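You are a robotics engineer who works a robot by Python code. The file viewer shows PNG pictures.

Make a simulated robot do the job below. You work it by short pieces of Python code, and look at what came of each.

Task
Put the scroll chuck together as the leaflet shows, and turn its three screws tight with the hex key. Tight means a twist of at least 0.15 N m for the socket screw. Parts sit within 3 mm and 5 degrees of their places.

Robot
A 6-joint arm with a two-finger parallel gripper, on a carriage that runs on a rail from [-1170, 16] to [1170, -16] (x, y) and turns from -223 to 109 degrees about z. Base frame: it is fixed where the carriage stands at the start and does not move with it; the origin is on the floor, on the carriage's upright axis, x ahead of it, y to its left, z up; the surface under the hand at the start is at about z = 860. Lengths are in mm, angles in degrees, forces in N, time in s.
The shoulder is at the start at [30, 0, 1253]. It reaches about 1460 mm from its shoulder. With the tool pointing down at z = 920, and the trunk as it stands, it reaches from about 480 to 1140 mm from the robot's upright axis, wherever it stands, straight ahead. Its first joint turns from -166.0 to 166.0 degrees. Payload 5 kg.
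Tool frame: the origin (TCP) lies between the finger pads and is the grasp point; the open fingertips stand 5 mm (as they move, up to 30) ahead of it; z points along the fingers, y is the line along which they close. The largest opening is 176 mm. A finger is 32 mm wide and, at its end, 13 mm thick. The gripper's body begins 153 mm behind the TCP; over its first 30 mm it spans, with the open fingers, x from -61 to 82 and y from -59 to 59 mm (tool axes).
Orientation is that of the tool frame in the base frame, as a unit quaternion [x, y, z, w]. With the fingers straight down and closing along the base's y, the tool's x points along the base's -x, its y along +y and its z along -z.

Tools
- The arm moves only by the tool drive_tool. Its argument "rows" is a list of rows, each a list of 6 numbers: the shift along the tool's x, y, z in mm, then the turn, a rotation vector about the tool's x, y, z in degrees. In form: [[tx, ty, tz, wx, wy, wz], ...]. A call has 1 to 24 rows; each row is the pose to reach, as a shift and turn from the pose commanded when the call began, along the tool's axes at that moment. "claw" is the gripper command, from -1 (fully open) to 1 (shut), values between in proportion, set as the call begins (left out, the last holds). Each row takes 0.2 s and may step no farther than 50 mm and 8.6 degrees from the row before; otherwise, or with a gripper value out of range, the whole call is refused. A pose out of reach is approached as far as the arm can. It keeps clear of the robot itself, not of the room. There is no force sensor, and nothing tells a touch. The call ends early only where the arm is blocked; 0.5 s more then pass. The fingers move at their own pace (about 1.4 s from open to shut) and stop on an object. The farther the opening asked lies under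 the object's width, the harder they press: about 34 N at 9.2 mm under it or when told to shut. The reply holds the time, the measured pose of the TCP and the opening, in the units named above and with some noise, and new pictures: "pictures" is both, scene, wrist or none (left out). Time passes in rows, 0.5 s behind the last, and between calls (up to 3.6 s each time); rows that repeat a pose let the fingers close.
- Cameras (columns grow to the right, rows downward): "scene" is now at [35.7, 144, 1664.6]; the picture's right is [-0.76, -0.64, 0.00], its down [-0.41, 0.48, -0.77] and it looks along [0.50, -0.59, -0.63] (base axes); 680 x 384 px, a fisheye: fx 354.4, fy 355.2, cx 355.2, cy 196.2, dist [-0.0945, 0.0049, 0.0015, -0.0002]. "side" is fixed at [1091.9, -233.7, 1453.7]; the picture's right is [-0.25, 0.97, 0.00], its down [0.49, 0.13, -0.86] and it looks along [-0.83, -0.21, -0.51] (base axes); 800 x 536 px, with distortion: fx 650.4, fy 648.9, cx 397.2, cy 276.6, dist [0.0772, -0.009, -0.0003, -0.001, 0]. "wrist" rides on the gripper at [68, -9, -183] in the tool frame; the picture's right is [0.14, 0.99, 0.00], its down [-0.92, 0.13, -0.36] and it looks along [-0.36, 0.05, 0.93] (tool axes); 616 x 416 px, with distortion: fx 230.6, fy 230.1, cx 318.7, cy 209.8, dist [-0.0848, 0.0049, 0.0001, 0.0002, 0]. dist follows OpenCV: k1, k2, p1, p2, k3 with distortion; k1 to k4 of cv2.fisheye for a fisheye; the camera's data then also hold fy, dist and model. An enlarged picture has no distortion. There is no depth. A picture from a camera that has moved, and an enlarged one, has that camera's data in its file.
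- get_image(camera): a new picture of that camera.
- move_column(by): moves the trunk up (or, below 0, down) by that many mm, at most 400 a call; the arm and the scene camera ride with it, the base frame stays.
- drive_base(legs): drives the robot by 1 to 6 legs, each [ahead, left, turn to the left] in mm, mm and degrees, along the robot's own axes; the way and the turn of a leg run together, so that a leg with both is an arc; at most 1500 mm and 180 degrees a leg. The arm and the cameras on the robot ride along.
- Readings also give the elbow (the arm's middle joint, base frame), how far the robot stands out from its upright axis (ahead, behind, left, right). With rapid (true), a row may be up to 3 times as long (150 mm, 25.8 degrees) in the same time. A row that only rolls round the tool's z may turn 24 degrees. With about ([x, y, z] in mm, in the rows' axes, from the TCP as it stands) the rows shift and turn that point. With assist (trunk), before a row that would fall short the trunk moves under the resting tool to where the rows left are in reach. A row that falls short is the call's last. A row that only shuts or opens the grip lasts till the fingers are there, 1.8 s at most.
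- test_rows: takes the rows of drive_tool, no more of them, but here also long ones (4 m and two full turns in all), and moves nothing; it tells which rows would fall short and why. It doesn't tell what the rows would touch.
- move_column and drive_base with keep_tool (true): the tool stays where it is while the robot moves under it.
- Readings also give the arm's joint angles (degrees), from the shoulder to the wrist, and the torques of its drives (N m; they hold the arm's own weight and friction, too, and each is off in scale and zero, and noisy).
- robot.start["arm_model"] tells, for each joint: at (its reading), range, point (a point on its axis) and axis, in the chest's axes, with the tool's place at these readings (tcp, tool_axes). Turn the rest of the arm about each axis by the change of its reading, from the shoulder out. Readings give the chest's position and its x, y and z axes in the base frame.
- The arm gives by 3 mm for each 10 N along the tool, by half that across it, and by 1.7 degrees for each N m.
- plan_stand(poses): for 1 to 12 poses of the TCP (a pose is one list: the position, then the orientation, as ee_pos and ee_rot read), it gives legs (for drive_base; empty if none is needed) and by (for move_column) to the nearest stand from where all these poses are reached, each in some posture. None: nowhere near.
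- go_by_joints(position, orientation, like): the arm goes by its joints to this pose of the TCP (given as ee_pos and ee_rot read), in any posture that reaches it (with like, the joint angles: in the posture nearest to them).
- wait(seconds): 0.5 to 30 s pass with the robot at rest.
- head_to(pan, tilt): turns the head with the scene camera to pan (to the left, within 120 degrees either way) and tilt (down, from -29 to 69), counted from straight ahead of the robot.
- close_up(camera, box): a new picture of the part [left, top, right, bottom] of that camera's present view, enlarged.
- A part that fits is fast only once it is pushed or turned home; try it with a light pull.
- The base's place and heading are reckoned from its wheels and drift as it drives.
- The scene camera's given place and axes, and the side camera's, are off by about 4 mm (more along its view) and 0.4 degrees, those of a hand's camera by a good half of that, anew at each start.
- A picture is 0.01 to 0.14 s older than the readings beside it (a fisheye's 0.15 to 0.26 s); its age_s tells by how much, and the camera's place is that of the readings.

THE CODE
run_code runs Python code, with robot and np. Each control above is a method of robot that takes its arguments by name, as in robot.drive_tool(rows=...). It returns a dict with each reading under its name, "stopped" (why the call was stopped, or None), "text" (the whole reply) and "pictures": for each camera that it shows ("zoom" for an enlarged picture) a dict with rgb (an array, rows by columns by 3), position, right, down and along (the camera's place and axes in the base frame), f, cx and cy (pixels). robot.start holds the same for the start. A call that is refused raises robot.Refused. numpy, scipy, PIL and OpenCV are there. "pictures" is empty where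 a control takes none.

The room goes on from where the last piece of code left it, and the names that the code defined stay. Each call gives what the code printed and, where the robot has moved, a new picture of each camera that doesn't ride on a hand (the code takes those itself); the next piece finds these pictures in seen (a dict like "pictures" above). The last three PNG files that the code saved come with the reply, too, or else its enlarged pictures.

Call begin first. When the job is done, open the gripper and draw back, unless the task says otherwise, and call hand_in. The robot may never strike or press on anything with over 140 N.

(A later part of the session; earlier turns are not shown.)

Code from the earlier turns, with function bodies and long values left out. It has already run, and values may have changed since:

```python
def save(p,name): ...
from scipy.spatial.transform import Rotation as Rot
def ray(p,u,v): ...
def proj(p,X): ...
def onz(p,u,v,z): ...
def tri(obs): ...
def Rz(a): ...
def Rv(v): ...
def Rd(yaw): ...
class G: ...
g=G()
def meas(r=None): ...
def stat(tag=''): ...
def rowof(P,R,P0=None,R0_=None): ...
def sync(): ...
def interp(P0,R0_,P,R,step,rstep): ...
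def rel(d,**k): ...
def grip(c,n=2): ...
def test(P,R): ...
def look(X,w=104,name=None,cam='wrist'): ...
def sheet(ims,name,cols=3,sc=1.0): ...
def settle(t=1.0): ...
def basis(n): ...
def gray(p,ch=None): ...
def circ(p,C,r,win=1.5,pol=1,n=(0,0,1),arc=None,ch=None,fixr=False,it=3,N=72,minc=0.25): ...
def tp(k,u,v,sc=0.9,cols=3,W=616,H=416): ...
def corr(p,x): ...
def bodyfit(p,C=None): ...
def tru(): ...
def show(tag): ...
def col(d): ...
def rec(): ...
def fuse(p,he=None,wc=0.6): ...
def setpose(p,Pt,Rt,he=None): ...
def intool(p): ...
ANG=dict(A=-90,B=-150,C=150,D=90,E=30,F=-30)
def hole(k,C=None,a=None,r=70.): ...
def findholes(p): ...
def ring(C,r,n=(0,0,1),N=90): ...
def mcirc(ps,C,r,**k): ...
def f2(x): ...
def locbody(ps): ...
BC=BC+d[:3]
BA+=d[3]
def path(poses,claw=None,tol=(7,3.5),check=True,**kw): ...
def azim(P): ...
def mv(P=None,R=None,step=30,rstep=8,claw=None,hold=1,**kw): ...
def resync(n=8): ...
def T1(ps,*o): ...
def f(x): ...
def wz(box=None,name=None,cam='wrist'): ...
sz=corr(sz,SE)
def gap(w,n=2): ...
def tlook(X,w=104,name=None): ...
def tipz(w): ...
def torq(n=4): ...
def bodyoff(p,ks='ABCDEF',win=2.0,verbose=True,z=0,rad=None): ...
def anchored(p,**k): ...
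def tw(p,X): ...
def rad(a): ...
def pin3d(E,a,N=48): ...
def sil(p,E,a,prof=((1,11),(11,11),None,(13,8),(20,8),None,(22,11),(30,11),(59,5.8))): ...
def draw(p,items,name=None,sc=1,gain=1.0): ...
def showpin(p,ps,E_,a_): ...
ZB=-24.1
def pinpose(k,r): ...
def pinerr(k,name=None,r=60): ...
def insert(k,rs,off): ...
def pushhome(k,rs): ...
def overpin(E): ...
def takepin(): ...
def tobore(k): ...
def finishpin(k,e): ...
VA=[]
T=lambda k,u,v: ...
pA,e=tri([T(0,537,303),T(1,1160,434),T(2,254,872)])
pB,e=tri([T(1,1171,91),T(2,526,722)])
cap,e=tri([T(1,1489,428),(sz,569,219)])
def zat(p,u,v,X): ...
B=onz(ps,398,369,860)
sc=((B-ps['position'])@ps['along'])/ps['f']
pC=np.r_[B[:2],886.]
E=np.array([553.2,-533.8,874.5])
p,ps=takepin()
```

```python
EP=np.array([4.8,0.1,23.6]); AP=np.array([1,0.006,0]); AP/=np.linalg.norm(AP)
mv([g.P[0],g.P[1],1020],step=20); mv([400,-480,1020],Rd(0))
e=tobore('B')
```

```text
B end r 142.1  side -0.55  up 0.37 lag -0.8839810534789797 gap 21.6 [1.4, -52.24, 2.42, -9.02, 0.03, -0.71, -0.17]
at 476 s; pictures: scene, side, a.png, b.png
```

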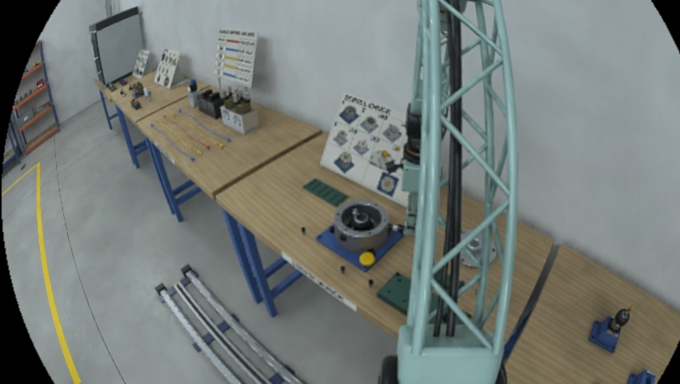

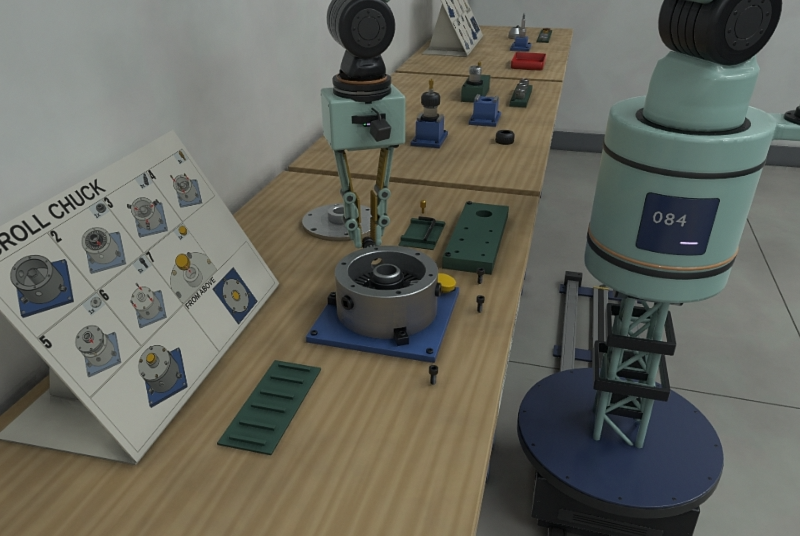

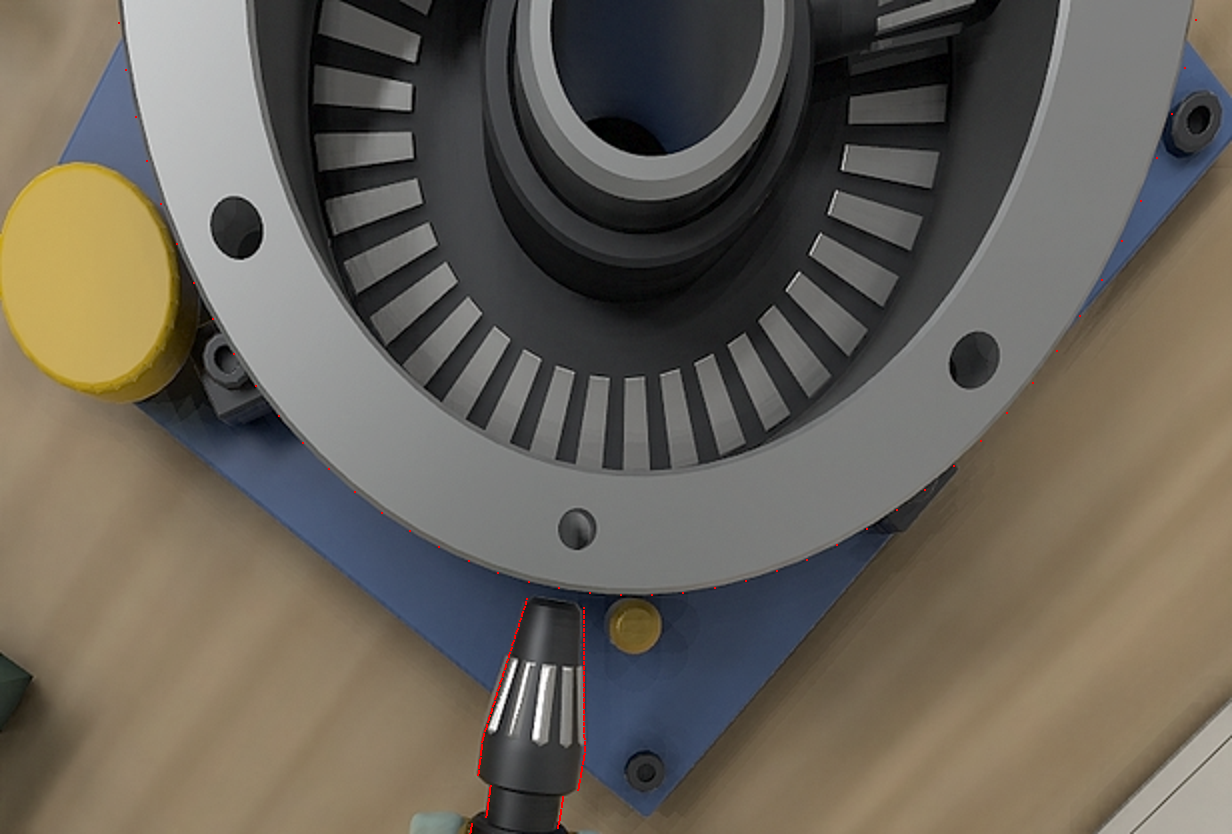

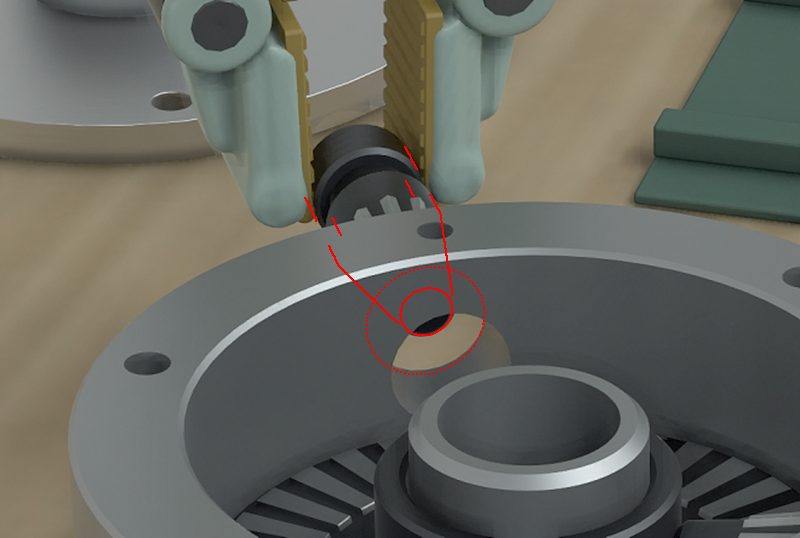

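```python
def pushhome(k,rs):
    az=ANG[k]+BA;u=rad(az);R=Rd(az)
    gap(30,3); rel(u*18,step=6); 
    mv(BC+u*(16+100)+[0,0,ZB-7.5+24.7],R); grip(1,3)
    for r in [94,91,89,87.5,86.3,85.2,84.5]:
        mv(BC+u*(16+r)+[0,0,ZB-7.5+24.7],step=2,hold=2)
        p=anchored(look(BC+u*60,260),verbose=False); r_=(p['tool'][0]-BC)@u-16
        print('push',r,'edge at',round(r_,2),g.r['joint torques'])
        if r_-r>2.2 or r_<86.3: break
    return p
finishpin('B',e)
```

```text
B end r 129.2  side 0.07  up 0.06 lag -0.7847528141162569 gap 21.6 [0.18, -52.85, 2.33, -8.74, 0.02, -0.98, -0.29]
B end r 120.6  side -0.08  up -0.10 lag -0.3761940793526166 gap 21.6 [1.3, -52.93, 1.84, -7.96, 0.04, -0.82, -0.2]
B end r 113.3  side 1.09  up 0.18 lag -0.6767805035840567 gap 21.6 [0.72, -53.01, 2.08, -8.91, -0.07, -0.94, -0.08]
B end r 109.8  side 0.36  up 0.46 lag -0.2256172390305709 gap 21.6 [1.52, -53.49, 1.93, -8.81, 0.12, -0.9, -0.2]
B end r 105.8  side -0.08  up 0.27 lag -0.20521560162450278 gap 21.6 [1.92, -52.1, 1.18, -7.21, 0.17, -0.93, -0.19]
B end r 99.1  side -0.30  up 0.50 lag -0.8875961545638037 gap 21.6 [-0.05, -51.39, 1.39, -7.15, -0.11, -0.64, -0.01]
B end r 94.4  side -0.16  up 0.24 lag 0.45827183706628233 gap 21.6 [-0.29, -50.98, 1.59, -6.72, -0.12, -0.24, -0.24]
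B end r 94.4  side -0.16  up 0.23 lag 0.45912669210301865 gap 21.6 [-0.29, -50.98, 1.59, -6.72, -0.12, -0.24, -0.24]
push 94 edge at 93.62 [0.87, -52.37, 2.02, -8.32, -0.15, -1.15, -0.01]
push 91 edge at 90.11 [1.14, -53.83, 1.8, -8.11, 0.02, -0.77, -0.31]
push 89 edge at 88.96 [1.09, -52.58, 2.52, -7.41, 0.06, -1.01, -0.16]
push 87.5 edge at 87.61 [1.99, -53.6, 1.9, -7.15, -0.04, -1.04, -0.22]
push 86.3 edge at 86.61 [0.01, -52.97, 2.8, -9.32, 0.15, -1.48, 0.01]
push 85.2 edge at 85.62 [-1.73, -52.62, 1.5, -8.67, 0.3, -1.04, -0.23]
body offset B [-0.85 -0.45  0.  ] 0.0
at 493 s; pictures: scene, side, a.png, b.png
```

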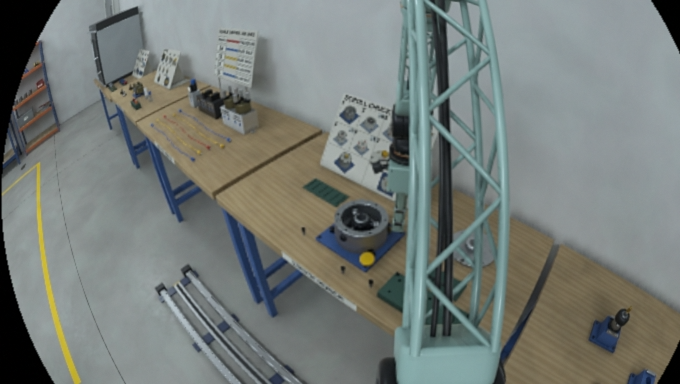

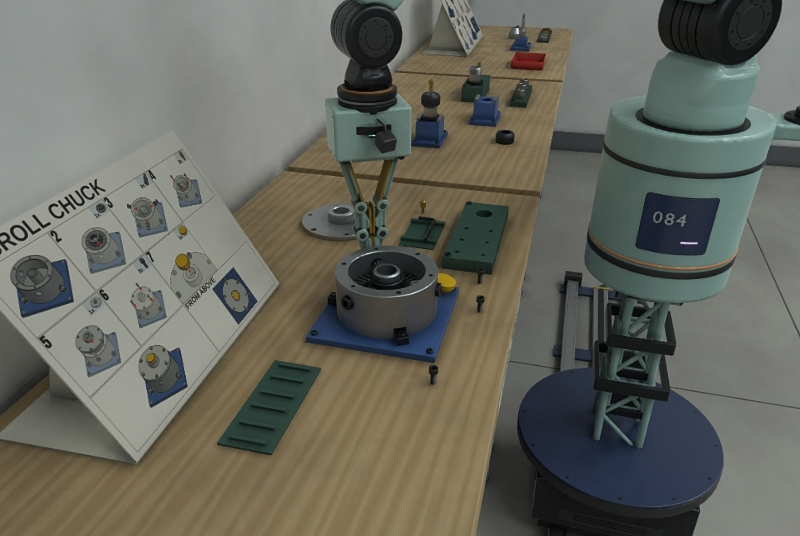

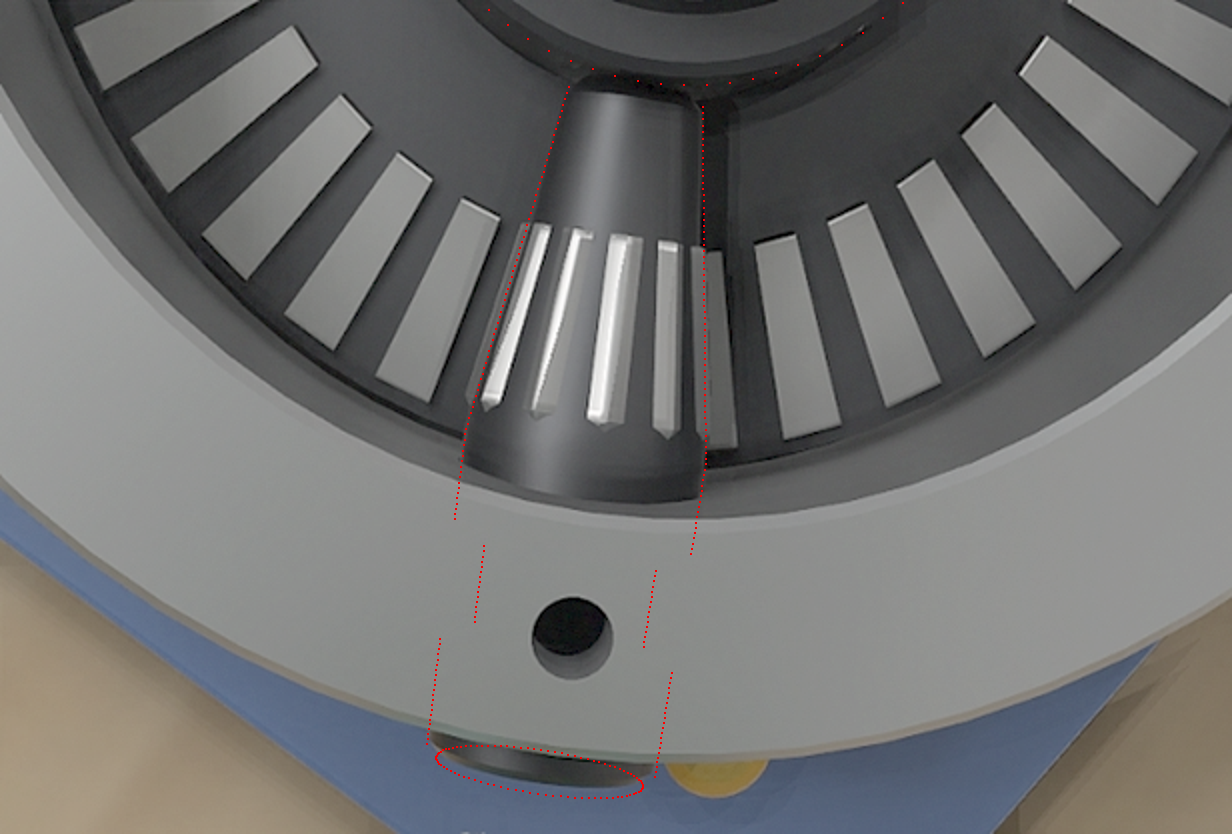

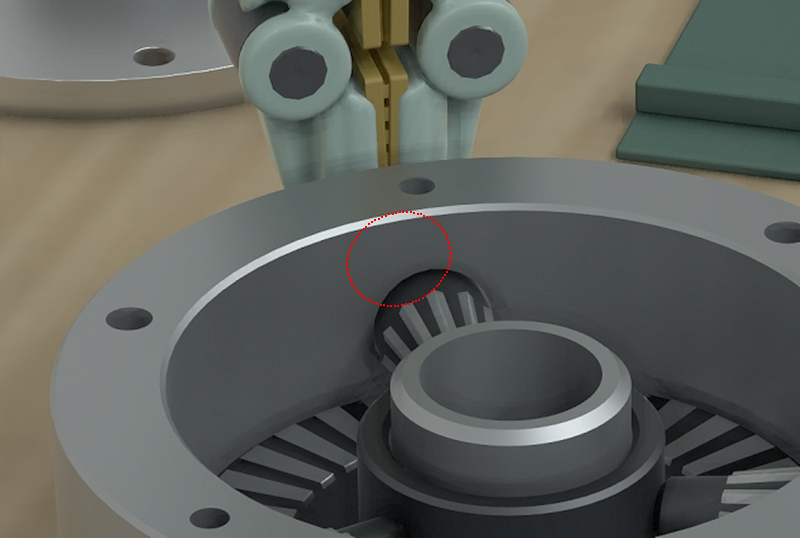

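```python
PINP=((0,2.3),(0.7,3),(14,3),None,(14,6),(26.6,6),(28.5,3.8))
def pinitems(p,tip,a): 
    tip=np.array(tip,float);a=np.array(a,float)
    return [sil(p,tip,a,PINP),ring(tip+a*28.5,3.8,a,30),ring(tip+a*26.6,6,a,40),ring(tip+a*0.7,3,a,24)]
UP=np.array([0,0,1.])
def pinhead(p,X,win=1.5):
    c=circ(p,[X[0],X[1],X[2]-1.9],6,win,pol=-1,ch=[1,0.5,-2],fixr=True); return c
rel([0,0,60],step=15); gap(34)
pB=np.array([64.1,-536.5,888.5]); R=Rd(-100)
mv([pB[0],pB[1],1000],R); mv([pB[0],pB[1],935],step=12); settle(); stat()
p=look(pB,70); c=pinhead(p,pB); print(c)
draw(p,pinitems(p,np.r_[c[0][:2],860],UP),'a.png',2,1.2); ps=look(pB,60,None,'side'); draw(ps,pinitems(ps,np.r_[c[0][:2],860],UP),'b.png');
```

```text
P [  65.8 -536.   935.1] err [1.7 0.5 0.1] rerr [ 0.07 -0.09  0.02] gap 34.0 q [61.5, 40.6, 0.0, 125.9, 0.2, 13.5, 37.9] stop None
(array([  64.34, -537.36,  886.6 ]), 6, 0.023380431897780607, 0.9305555555555556)
at 501 s; pictures: scene, side, a.png, b.png
```

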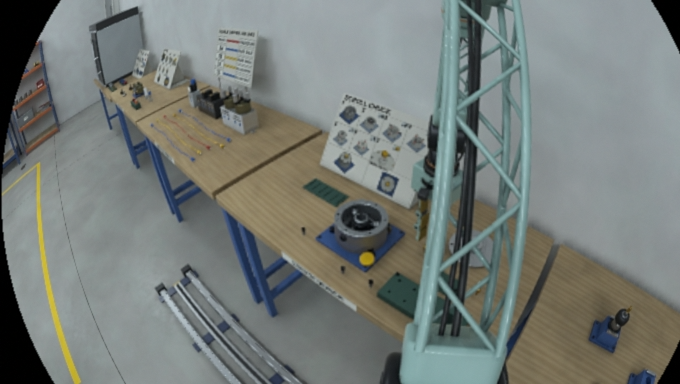

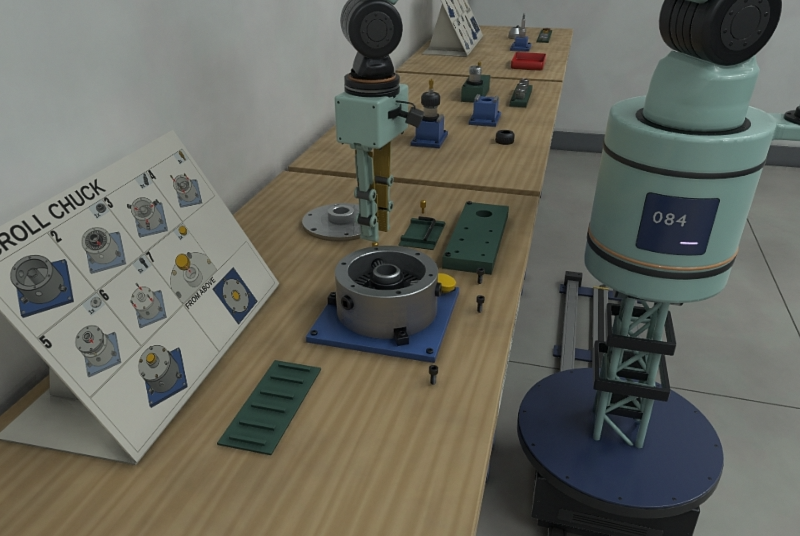

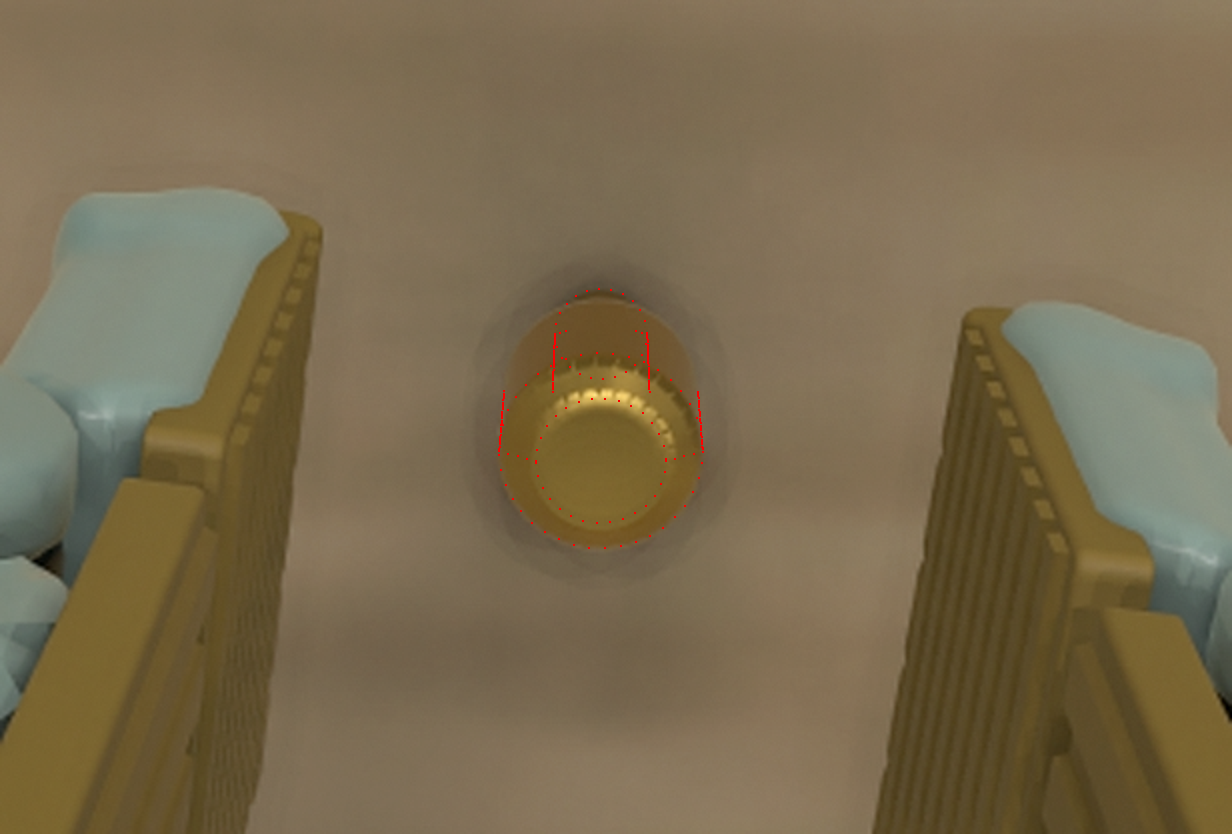

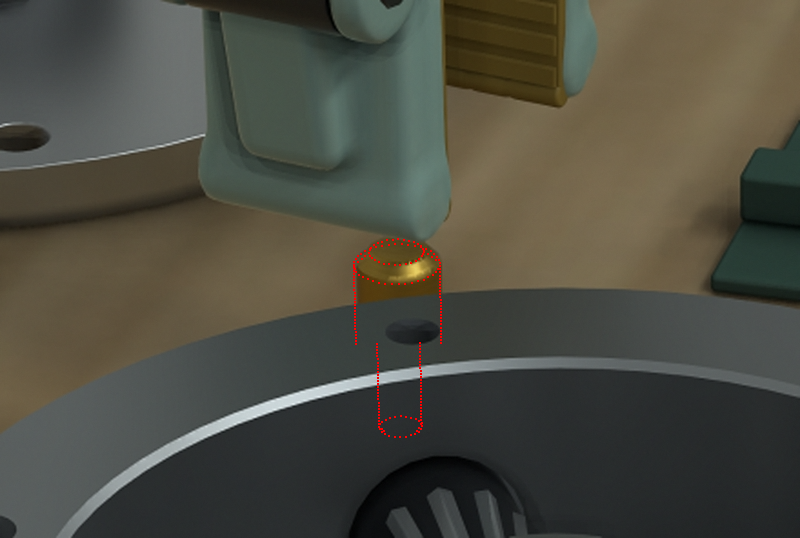

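```python
def tt(p,X): return p['tool'][1].T@(np.array(X,float)-p['tool'][0])
def centre(find,want,tol=0.35,n=5,xtol=1.2):
    "find() -> (picture, world point); bring that point to tool-frame x,y = want"
    for i in range(n):
        p,X=find(); d=tt(p,X); e=d[:2]-np.array(want[:2]); print('  in tool',d.round(2))
        if abs(e[1])<tol and abs(e[0])<xtol: break
        if i==n-1: break
        mvv=g.R@np.r_[e,0]; mvv[2]=0; T=g.P+0.85*mvv
        path([(T+[1.5,1.5,2.5],g.R)]*2+[(T,g.R)]*2)
    return p,X,d
def findpin(X):
    def f():
        p=look(X,70); c=pinhead(p,X,2.5)
        if c[3]<0.5: save(p,'a.png'); raise RuntimeError('pin not seen %s'%(c,))
        return p,c[0]
    return f
pB[:2]=c[0][:2]
mv([pB[0],pB[1],904],step=8,hold=2); settle(0.5)
p,X,d=centre(findpin(pB),[0,0])
gap(20); gap(15); grip(1); stat('closed'); rel([0,0,40],step=6); settle(0.5)
p=tlook([0,0,25],70); pt=intool(p); TIP=d+[0,0,26.6]; c=circ(pt,d,6,1.2,pol=0,fixr=True,arc=[(-50,50),(130,230)]); print(d,c)
draw(pt,pinitems(pt,TIP,-UP),'a.png',2,1.2); ps=look(tw(p,TIP),60,None,'side'); draw(ps,pinitems(ps,tw(p,TIP),UP),'b.png');
```

```text
in tool [-0.13 -0.58 17.88]
  in tool [ 0.77  0.19 17.61]
closed P [  64.7 -536.6  904.4] err [0.9 0.8 0.4] rerr [ 0.07 -0.09  0.02] gap 12.2 q [61.6, 43.4, 0.0, 125.7, 0.4, 10.8, 37.6] stop None
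[ 0.77  0.19 17.61] (array([ 0.34,  0.04, 17.61]), 6, 0.02272596773396174, 0.8)
at 508 s; pictures: scene, side, a.png, b.png
```

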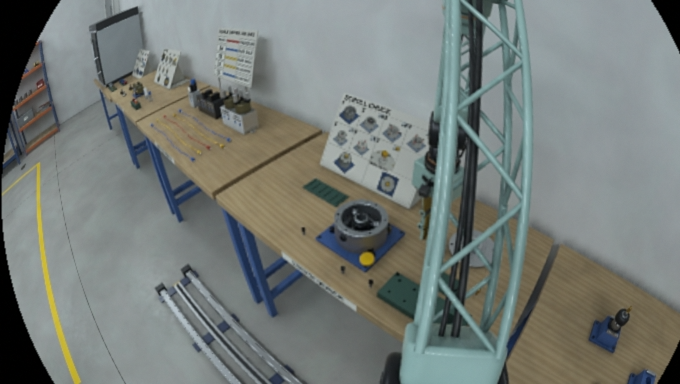

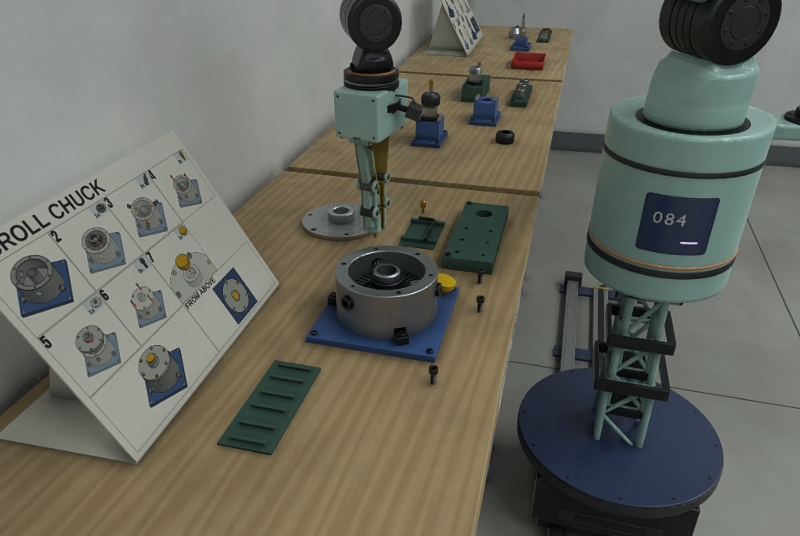

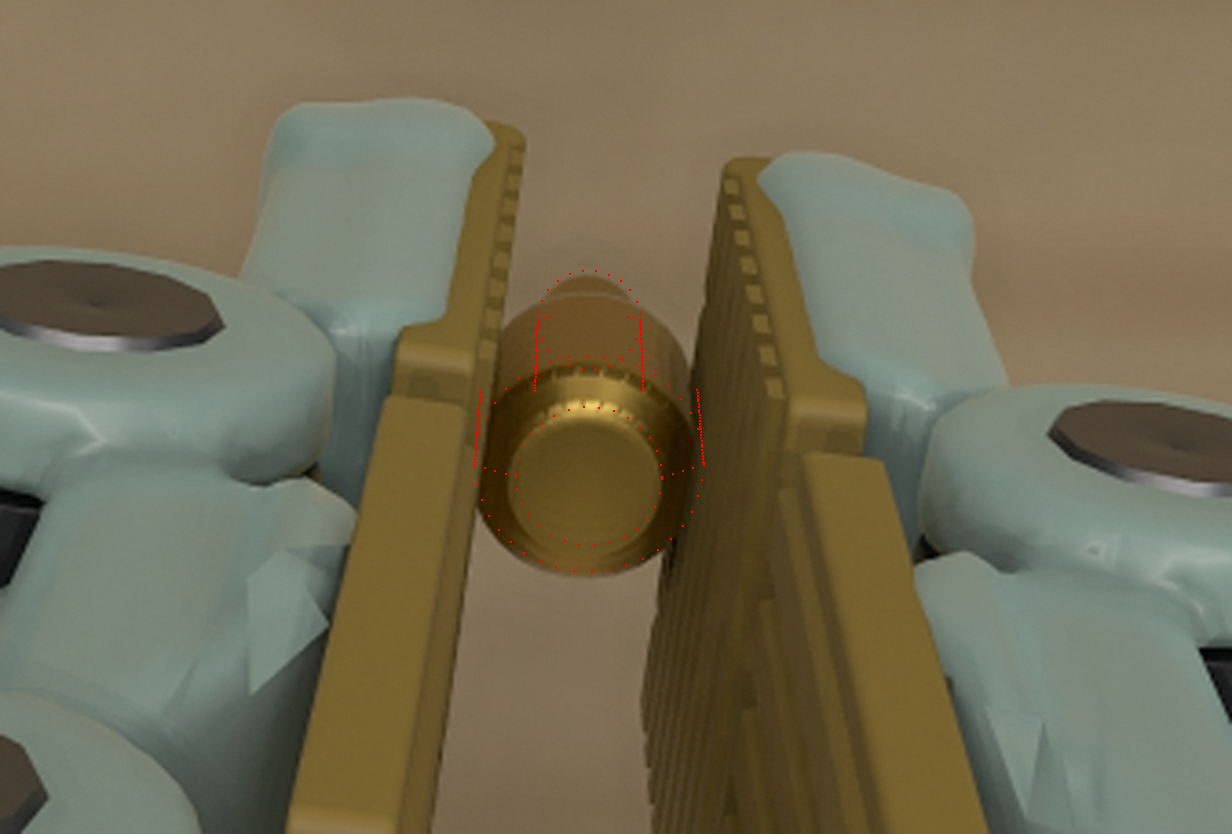

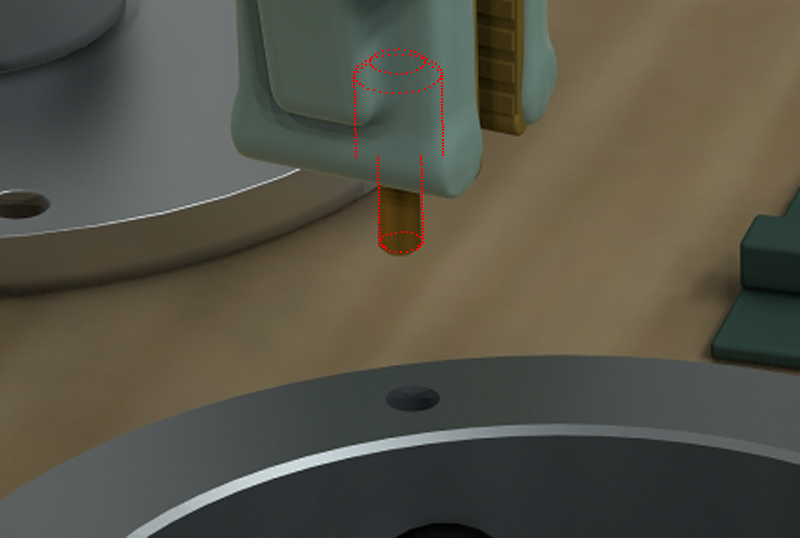

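```python
TIP=np.array([0.4,0.05,44.0])
g.vis='ABCDEF'; g.zref=0; g.rad=None
def anch(k=None,verbose=False):
    p=look(BC+[0,0,g.zref],250); ks=''.join(c for c in g.vis if c!=k)
    d=bodyoff(p,ks=ks,verbose=verbose,z=g.zref,rad=g.rad)
    if d is None: save(p,'a.png'); raise RuntimeError('no holes seen')
    return setpose(p,p['tool'][0]-d,p['tool'][1])
def hover(H,TIP,h,k=None,tol=0.3,n=7):
    for i in range(n):
        p=anch(k,i==0); e=tw(p,TIP)-H-[0,0,h]; print('  hover err',e)
        if np.hypot(*e[:2])<tol and abs(e[2])<1.0: break
        if i==n-1: break
        T=g.P-e*(0.9 if i==0 else 0.6)
        path([(T+[1.5,1.5,3],g.R)]*2+[(T,g.R)]*2)
    return p,e
H=hole('B'); R=g.R
mv([g.P[0],g.P[1],1020],step=15); mv(H+[0,0,20]-R@TIP,step=20); mv(H+[0,0,3]-R@TIP,step=5,hold=2); settle(0.5)
p,e=hover(H,TIP,2.0,'B')
draw(p,pinitems(p,tw(p,TIP),UP),'a.png',2,1.2); ps=look(H,50,None,'side'); draw(ps,pinitems(ps,tw(p,TIP),UP)+[ring(H,3.3,N=30)],'b.png');
```

```text
body offset ACDEF [-0.46 -0.88  0.02] 0.36
  hover err [0.57 1.39 1.15]
  hover err [-0.26 -1.58  1.03]
  hover err [ 1.44 -0.42 -0.17]
  hover err [0.18 0.29 0.1 ]
  hover err [-1.08 -0.54  0.12]
  hover err [-0.02 -0.29 -0.63]
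at 518 s; pictures: scene, side, a.png, b.png
```

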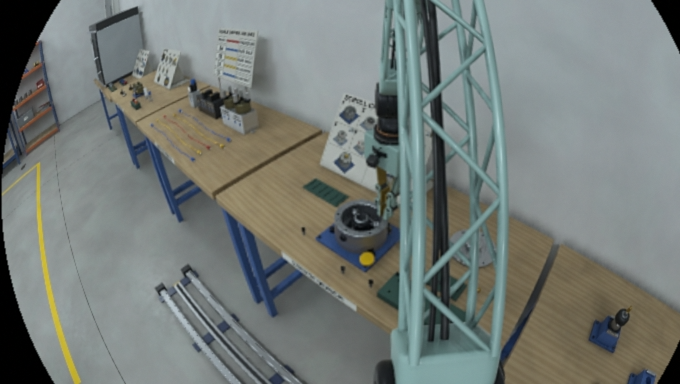

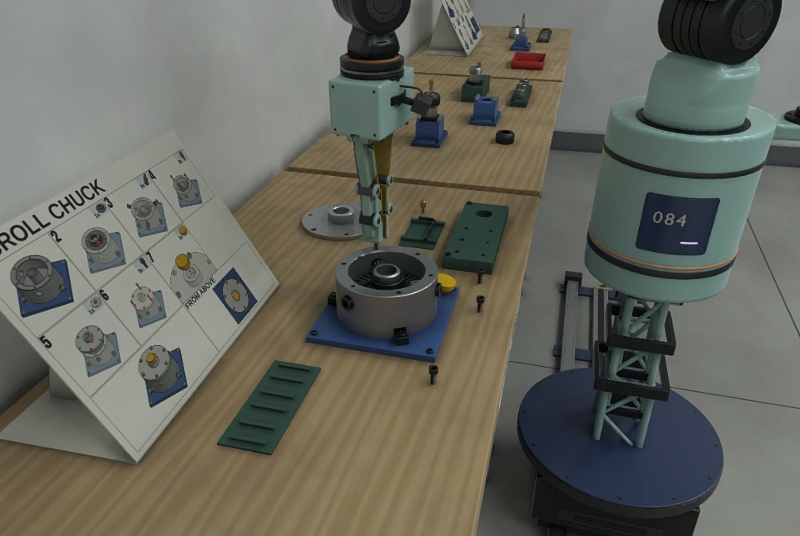

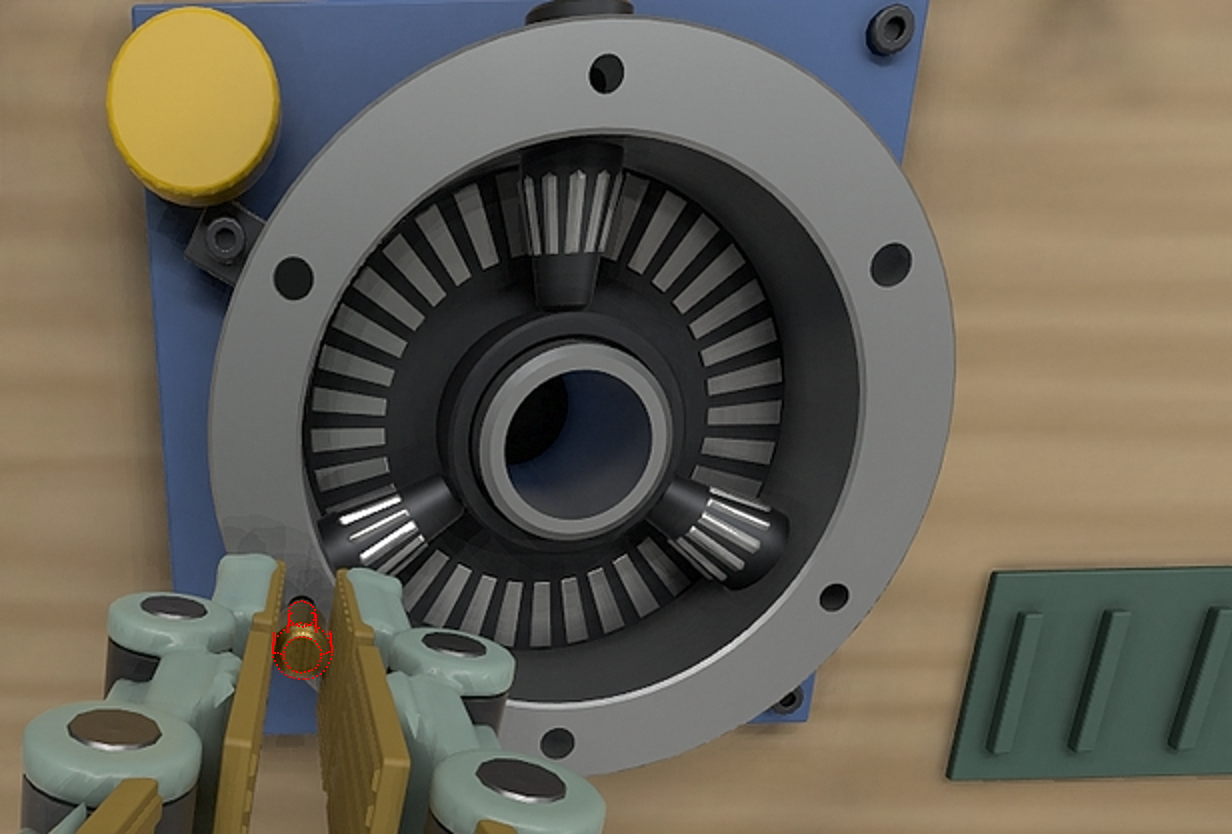

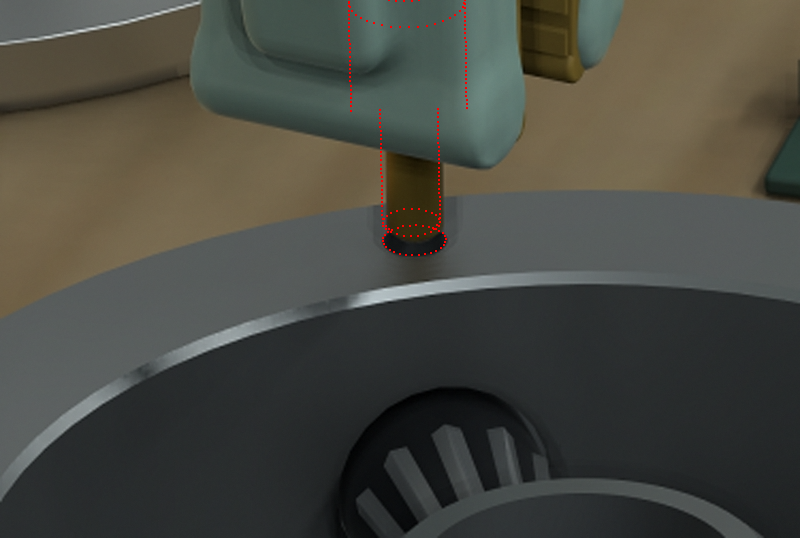

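```python
def sink(H,TIP,k,depth,step=2.0,maxlag=2.2):
    p=anch(k); z0=tw(p,TIP)[2]-H[2]; c0=g.P[2]
    while True:
        want=z0+(g.P[2]-c0)
        if want<=-depth+0.05: break
        rel([0,0,-min(step,want+depth)],hold=2); p=anch(k); e=tw(p,TIP)-H; want=z0+(g.P[2]-c0)
        print('  want %.1f'%want,'tip',e,g.r['joint torques'])
        if e[2]-want>maxlag: print('  lagging'); break
    return p,e
p,e=sink(H,TIP,'B',16.5)
p=tlook([0,0,25],70); pt=intool(p); draw(pt,pinitems(pt,TIP,-UP),'a.png',2,1.2); look(H,50,'b.png','side');
```

```text
want -0.6 tip [ 0.03 -0.18 -0.22] [0.97, -51.27, 1.45, -9.71, -0.08, -1.1, -0.27]
  want -2.6 tip [-0.06 -0.06 -1.95] [0.66, -51.91, 1.67, -10.16, 0.05, -0.83, -0.36]
  want -4.6 tip [-0.08 -0.01 -3.95] [0.92, -51.34, 2.5, -9.14, -0.1, -1.12, 0.0]
  want -6.6 tip [-0.07 -0.03 -5.97] [1.54, -51.31, 1.5, -7.85, 0.09, -0.91, -0.15]
  want -8.6 tip [ 0.03 -0.11 -8.01] [1.12, -51.91, 2.26, -9.36, -0.16, -0.91, -0.05]
  want -10.6 tip [ -0.3    0.17 -10.03] [0.14, -51.49, 1.29, -6.91, -0.16, -0.28, -0.09]
  want -12.6 tip [ -0.25   0.11 -12.11] [0.48, -52.41, 1.85, -9.38, -0.06, -0.61, 0.0]
  want -14.6 tip [ -0.29   0.16 -13.69] [1.0, -51.35, 1.59, -8.94, 0.04, -0.82, -0.38]
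  want -16.5 tip [ -0.29   0.14 -13.81] [0.39, -48.68, 2.47, -8.62, 0.08, -1.0, -0.11]
  lagging
at 525 s; pictures: scene, side, a.png, b.png
```

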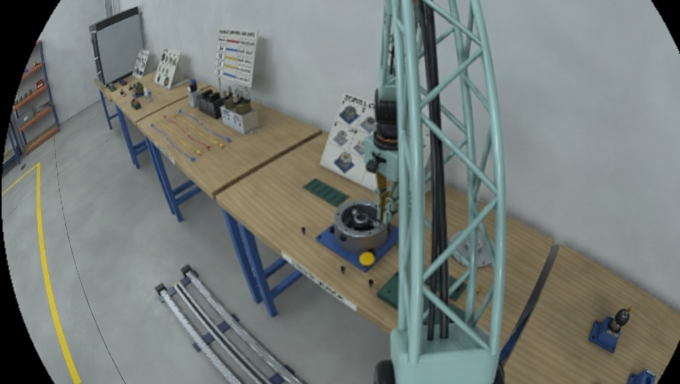

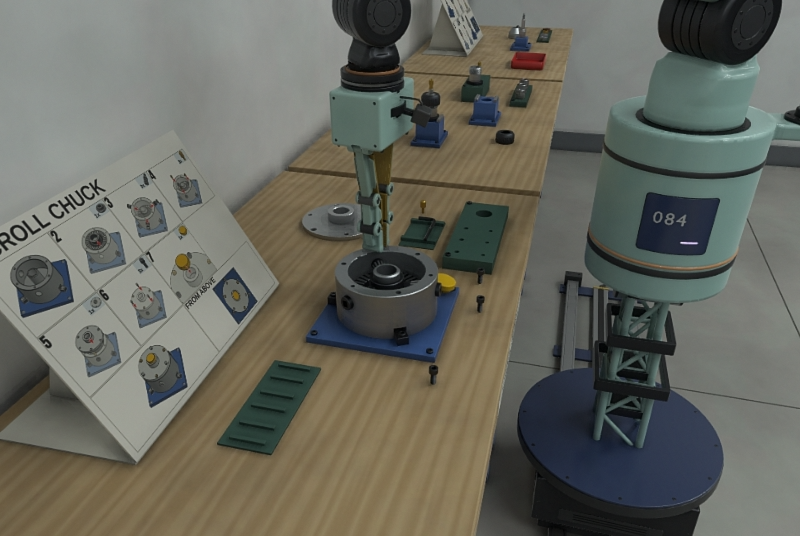

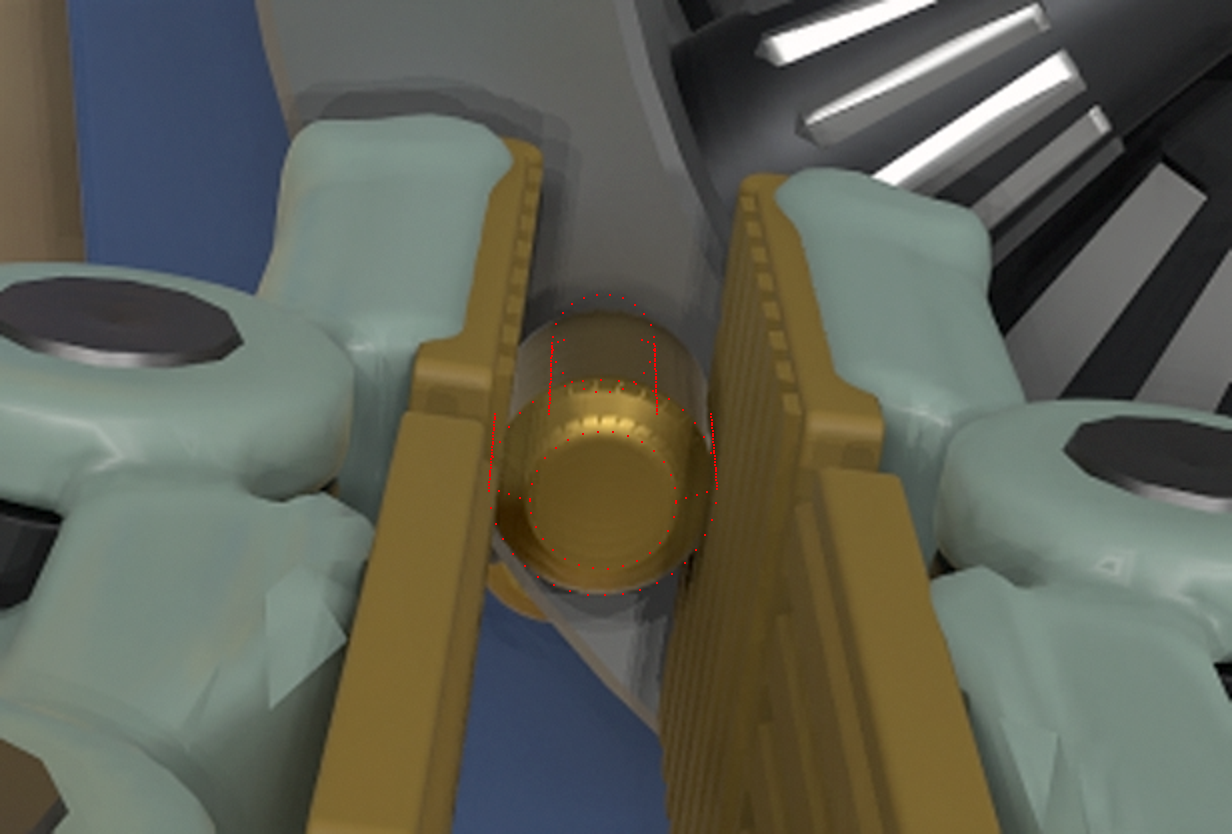

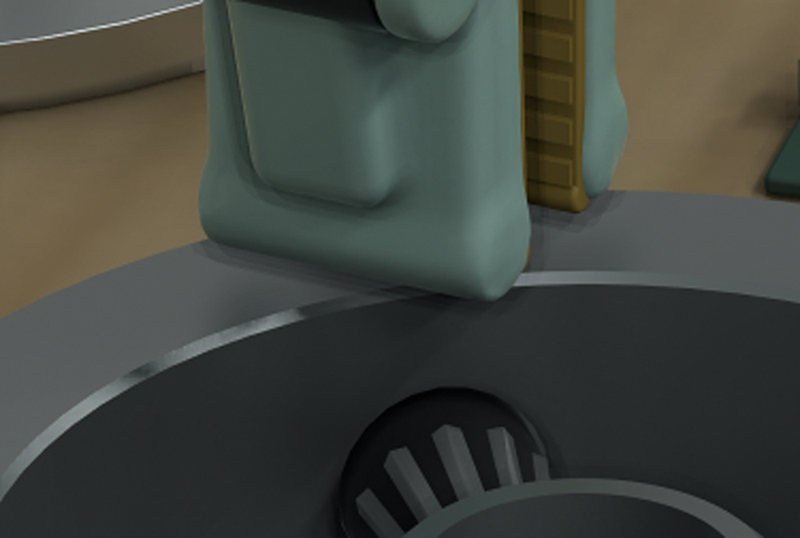

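```python
rel([0,0,2]); gap(20,3); rel([0,0,40],step=8); settle(0.5)
ps=look(H,45,None,'side'); save(ps,'a.png'); draw(ps,pinitems(ps,H-[0,0,14],UP),'b.png');
```

```text
at 528 s; pictures: scene, side, a.png, b.png
```

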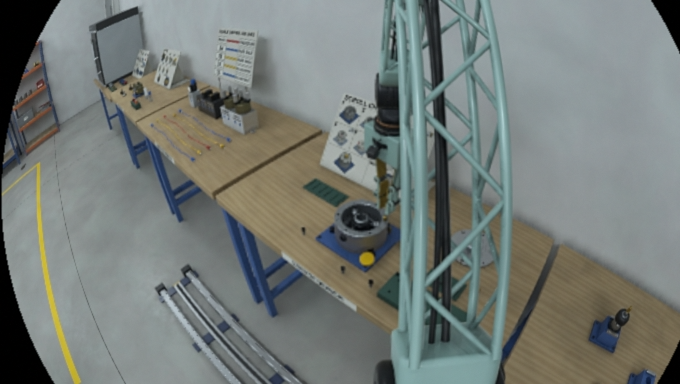

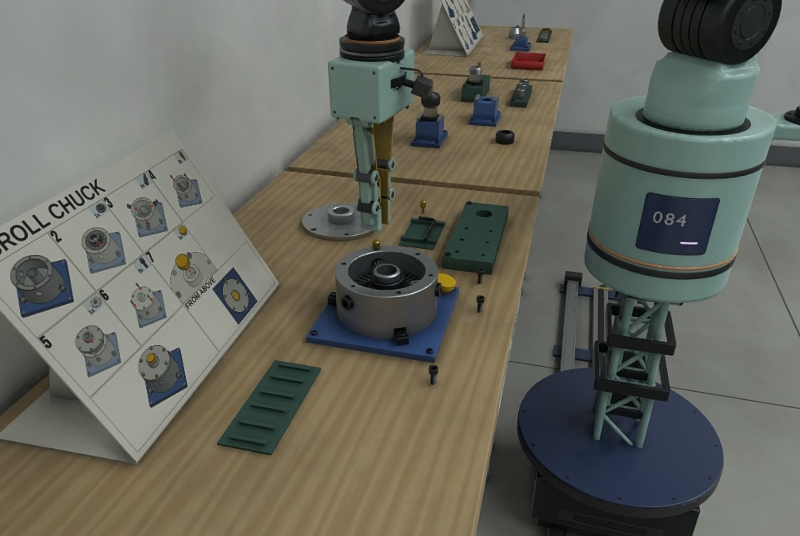

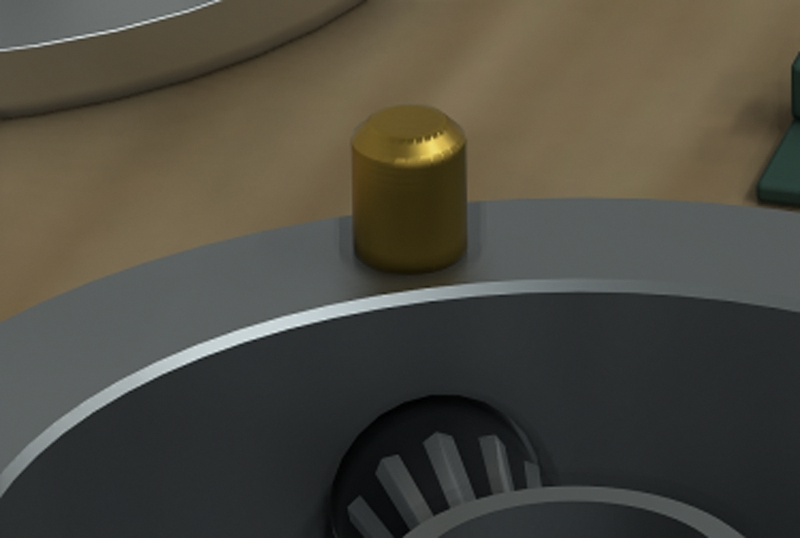

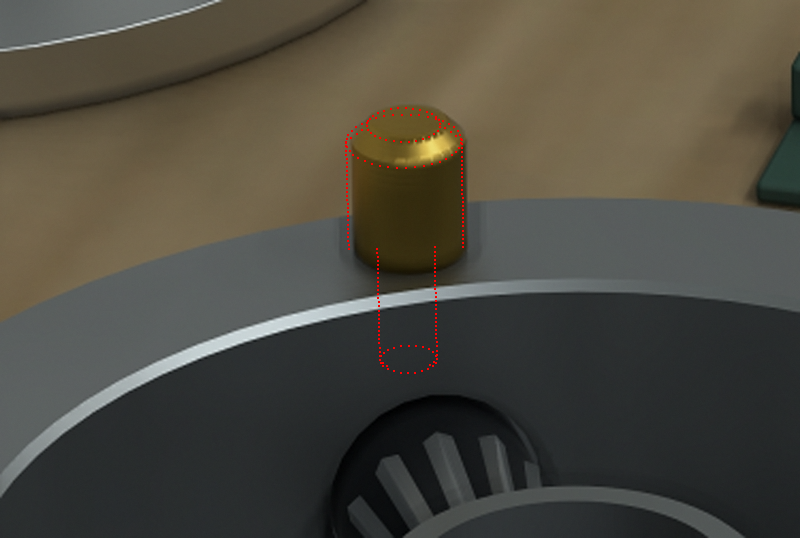

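```python
gap(140)
VC=[];VK=[]
CV=np.array([-55,-645,875.]); KY=np.array([-60,-460,872.])
for P,yaw in (([-55,-645,1010],-100),([-55,-645,1010],0),([-55,-645,1010],-190)):
    mv(P,Rd(yaw)); settle(); stat(); VC.append(look(CV,230))
for P,yaw in (([-60,-480,1010],-190),([-60,-480,1010],-90),([-50,-480,1010],0)):
    mv(P,Rd(yaw)); settle(); stat(); VK.append(look(KY,200))
sheet(VC+VK,'a.png',3); look(KY,90,'b.png','side');
```

```text
P [ -56.  -642.9 1012.2] err [-1.   2.1  2.2] rerr [ 0.07 -0.09 -0.07] gap 139.6 q [75.2, 36.2, 0.0, 117.7, 0.2, 26.0, 24.3] stop None
 P [ -55.5 -645.6 1009.9] err [-0.5 -0.6 -0.1] rerr [0.23 0.11 0.11] gap 139.6 q [75.1, 36.6, 0.0, 117.3, 0.1, 26.3, -75.6] stop None
Traceback (most recent call last):
  File "code53", line 5, in <module>
    mv(P,Rd(yaw)); settle(); stat(); VC.append(look(CV,230))
    ~~^^^^^^^^^^^
  File "code20", line 25, in mv
    return path(ps+[(P,R)]*hold,claw,**kw)
  File "code20", line 8, in path
    if 'every row is in reach' not in t: raise RuntimeError('not in reach: '+t)
                                         ^^^^^^^^^^^^^^^^^^^^^^^^^^^^^^^^^^^^^^
RuntimeError: not in reach: would fall short: row 23, 24 (row 23: joint 6 at its end (1 is at the shoulder); short by 2.0 mm and 76.0 degrees; another posture of the arm reaches the last pose; with assist the robot looks for a place from which the rows are in reach)
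at 537 s; pictures: scene, side, 1348_zoom.png, 1353_zoom.png
```

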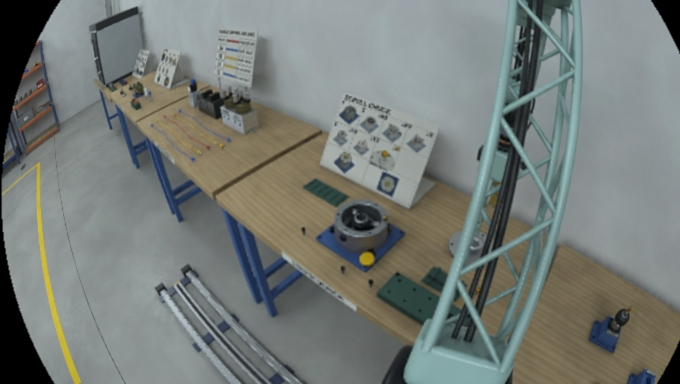

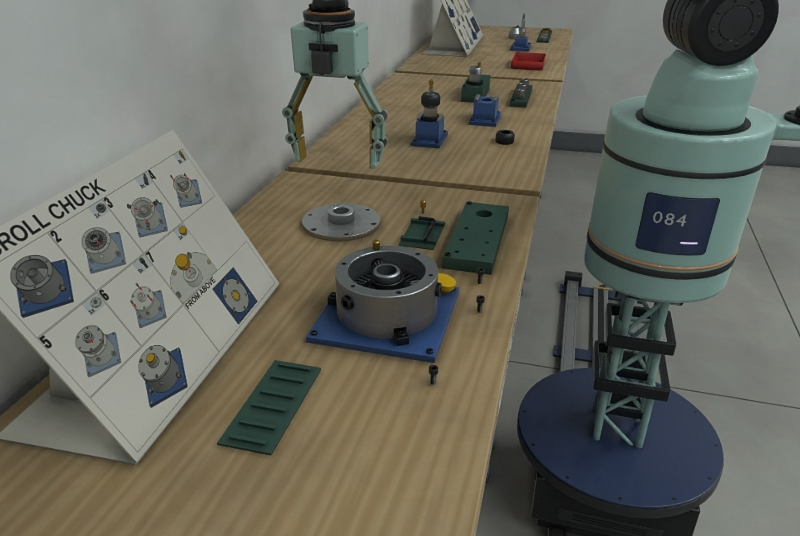

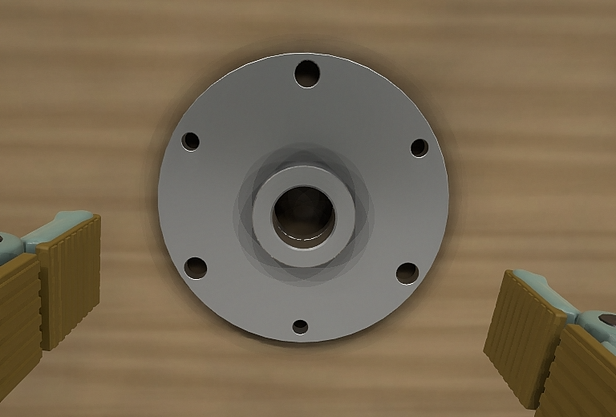

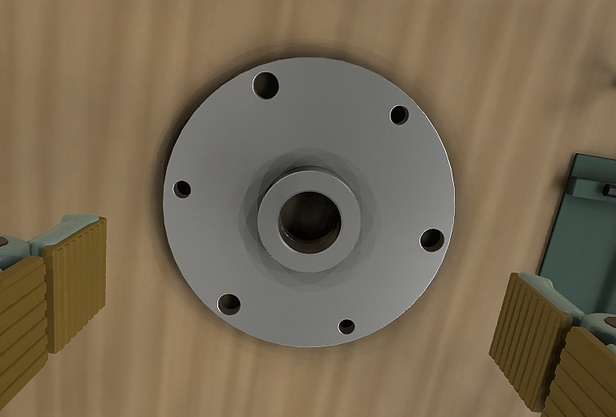

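```python
_path=path
def path(poses,claw=None,**kw):
    while poses:
        n=0
        while n<min(24,len(poses)) and np.degrees(Rot.from_matrix(g.R.T@poses[n][1]).magnitude())<150: n+=1
        _path(poses[:n],claw,**kw); poses=poses[n:]
    return g.r
VK=[]
for P,yaw in (([-50,-480,1010],0),([-60,-480,1010],-90),([-60,-480,1010],-190)):
    mv(P,Rd(yaw)); settle(); stat(); VK.append(look(KY,200))
sheet(VK,'a.png',2,1.3); pk=look(KY,80,'b.png','side'); pr=look([0,-370,880],130,'c.png','side')
```

```text
P [ -50.8 -480.2 1011.7] err [-0.8 -0.2  1.7] rerr [0.23 0.   0.11] gap 139.6 q [70.0, 29.9, 0.0, 136.8, 0.2, 13.5, -70.6] stop None
 P [ -59.5 -479.1 1010. ] err [0.5 0.9 0. ] rerr [-0.24 -0.24 -0.08] gap 139.6 q [71.0, 29.8, 0.0, 137.6, 0.5, 12.4, 18.3] stop None
 P [ -59.4 -478.8 1011.1] err [0.6 1.2 1.1] rerr [-0.01 -0.11  0.02] gap 139.6 q [70.9, 29.8, 0.0, 137.4, 0.3, 12.8, 118.4] stop None
at 548 s; pictures: scene, side, a.png, b.png, c.png
```

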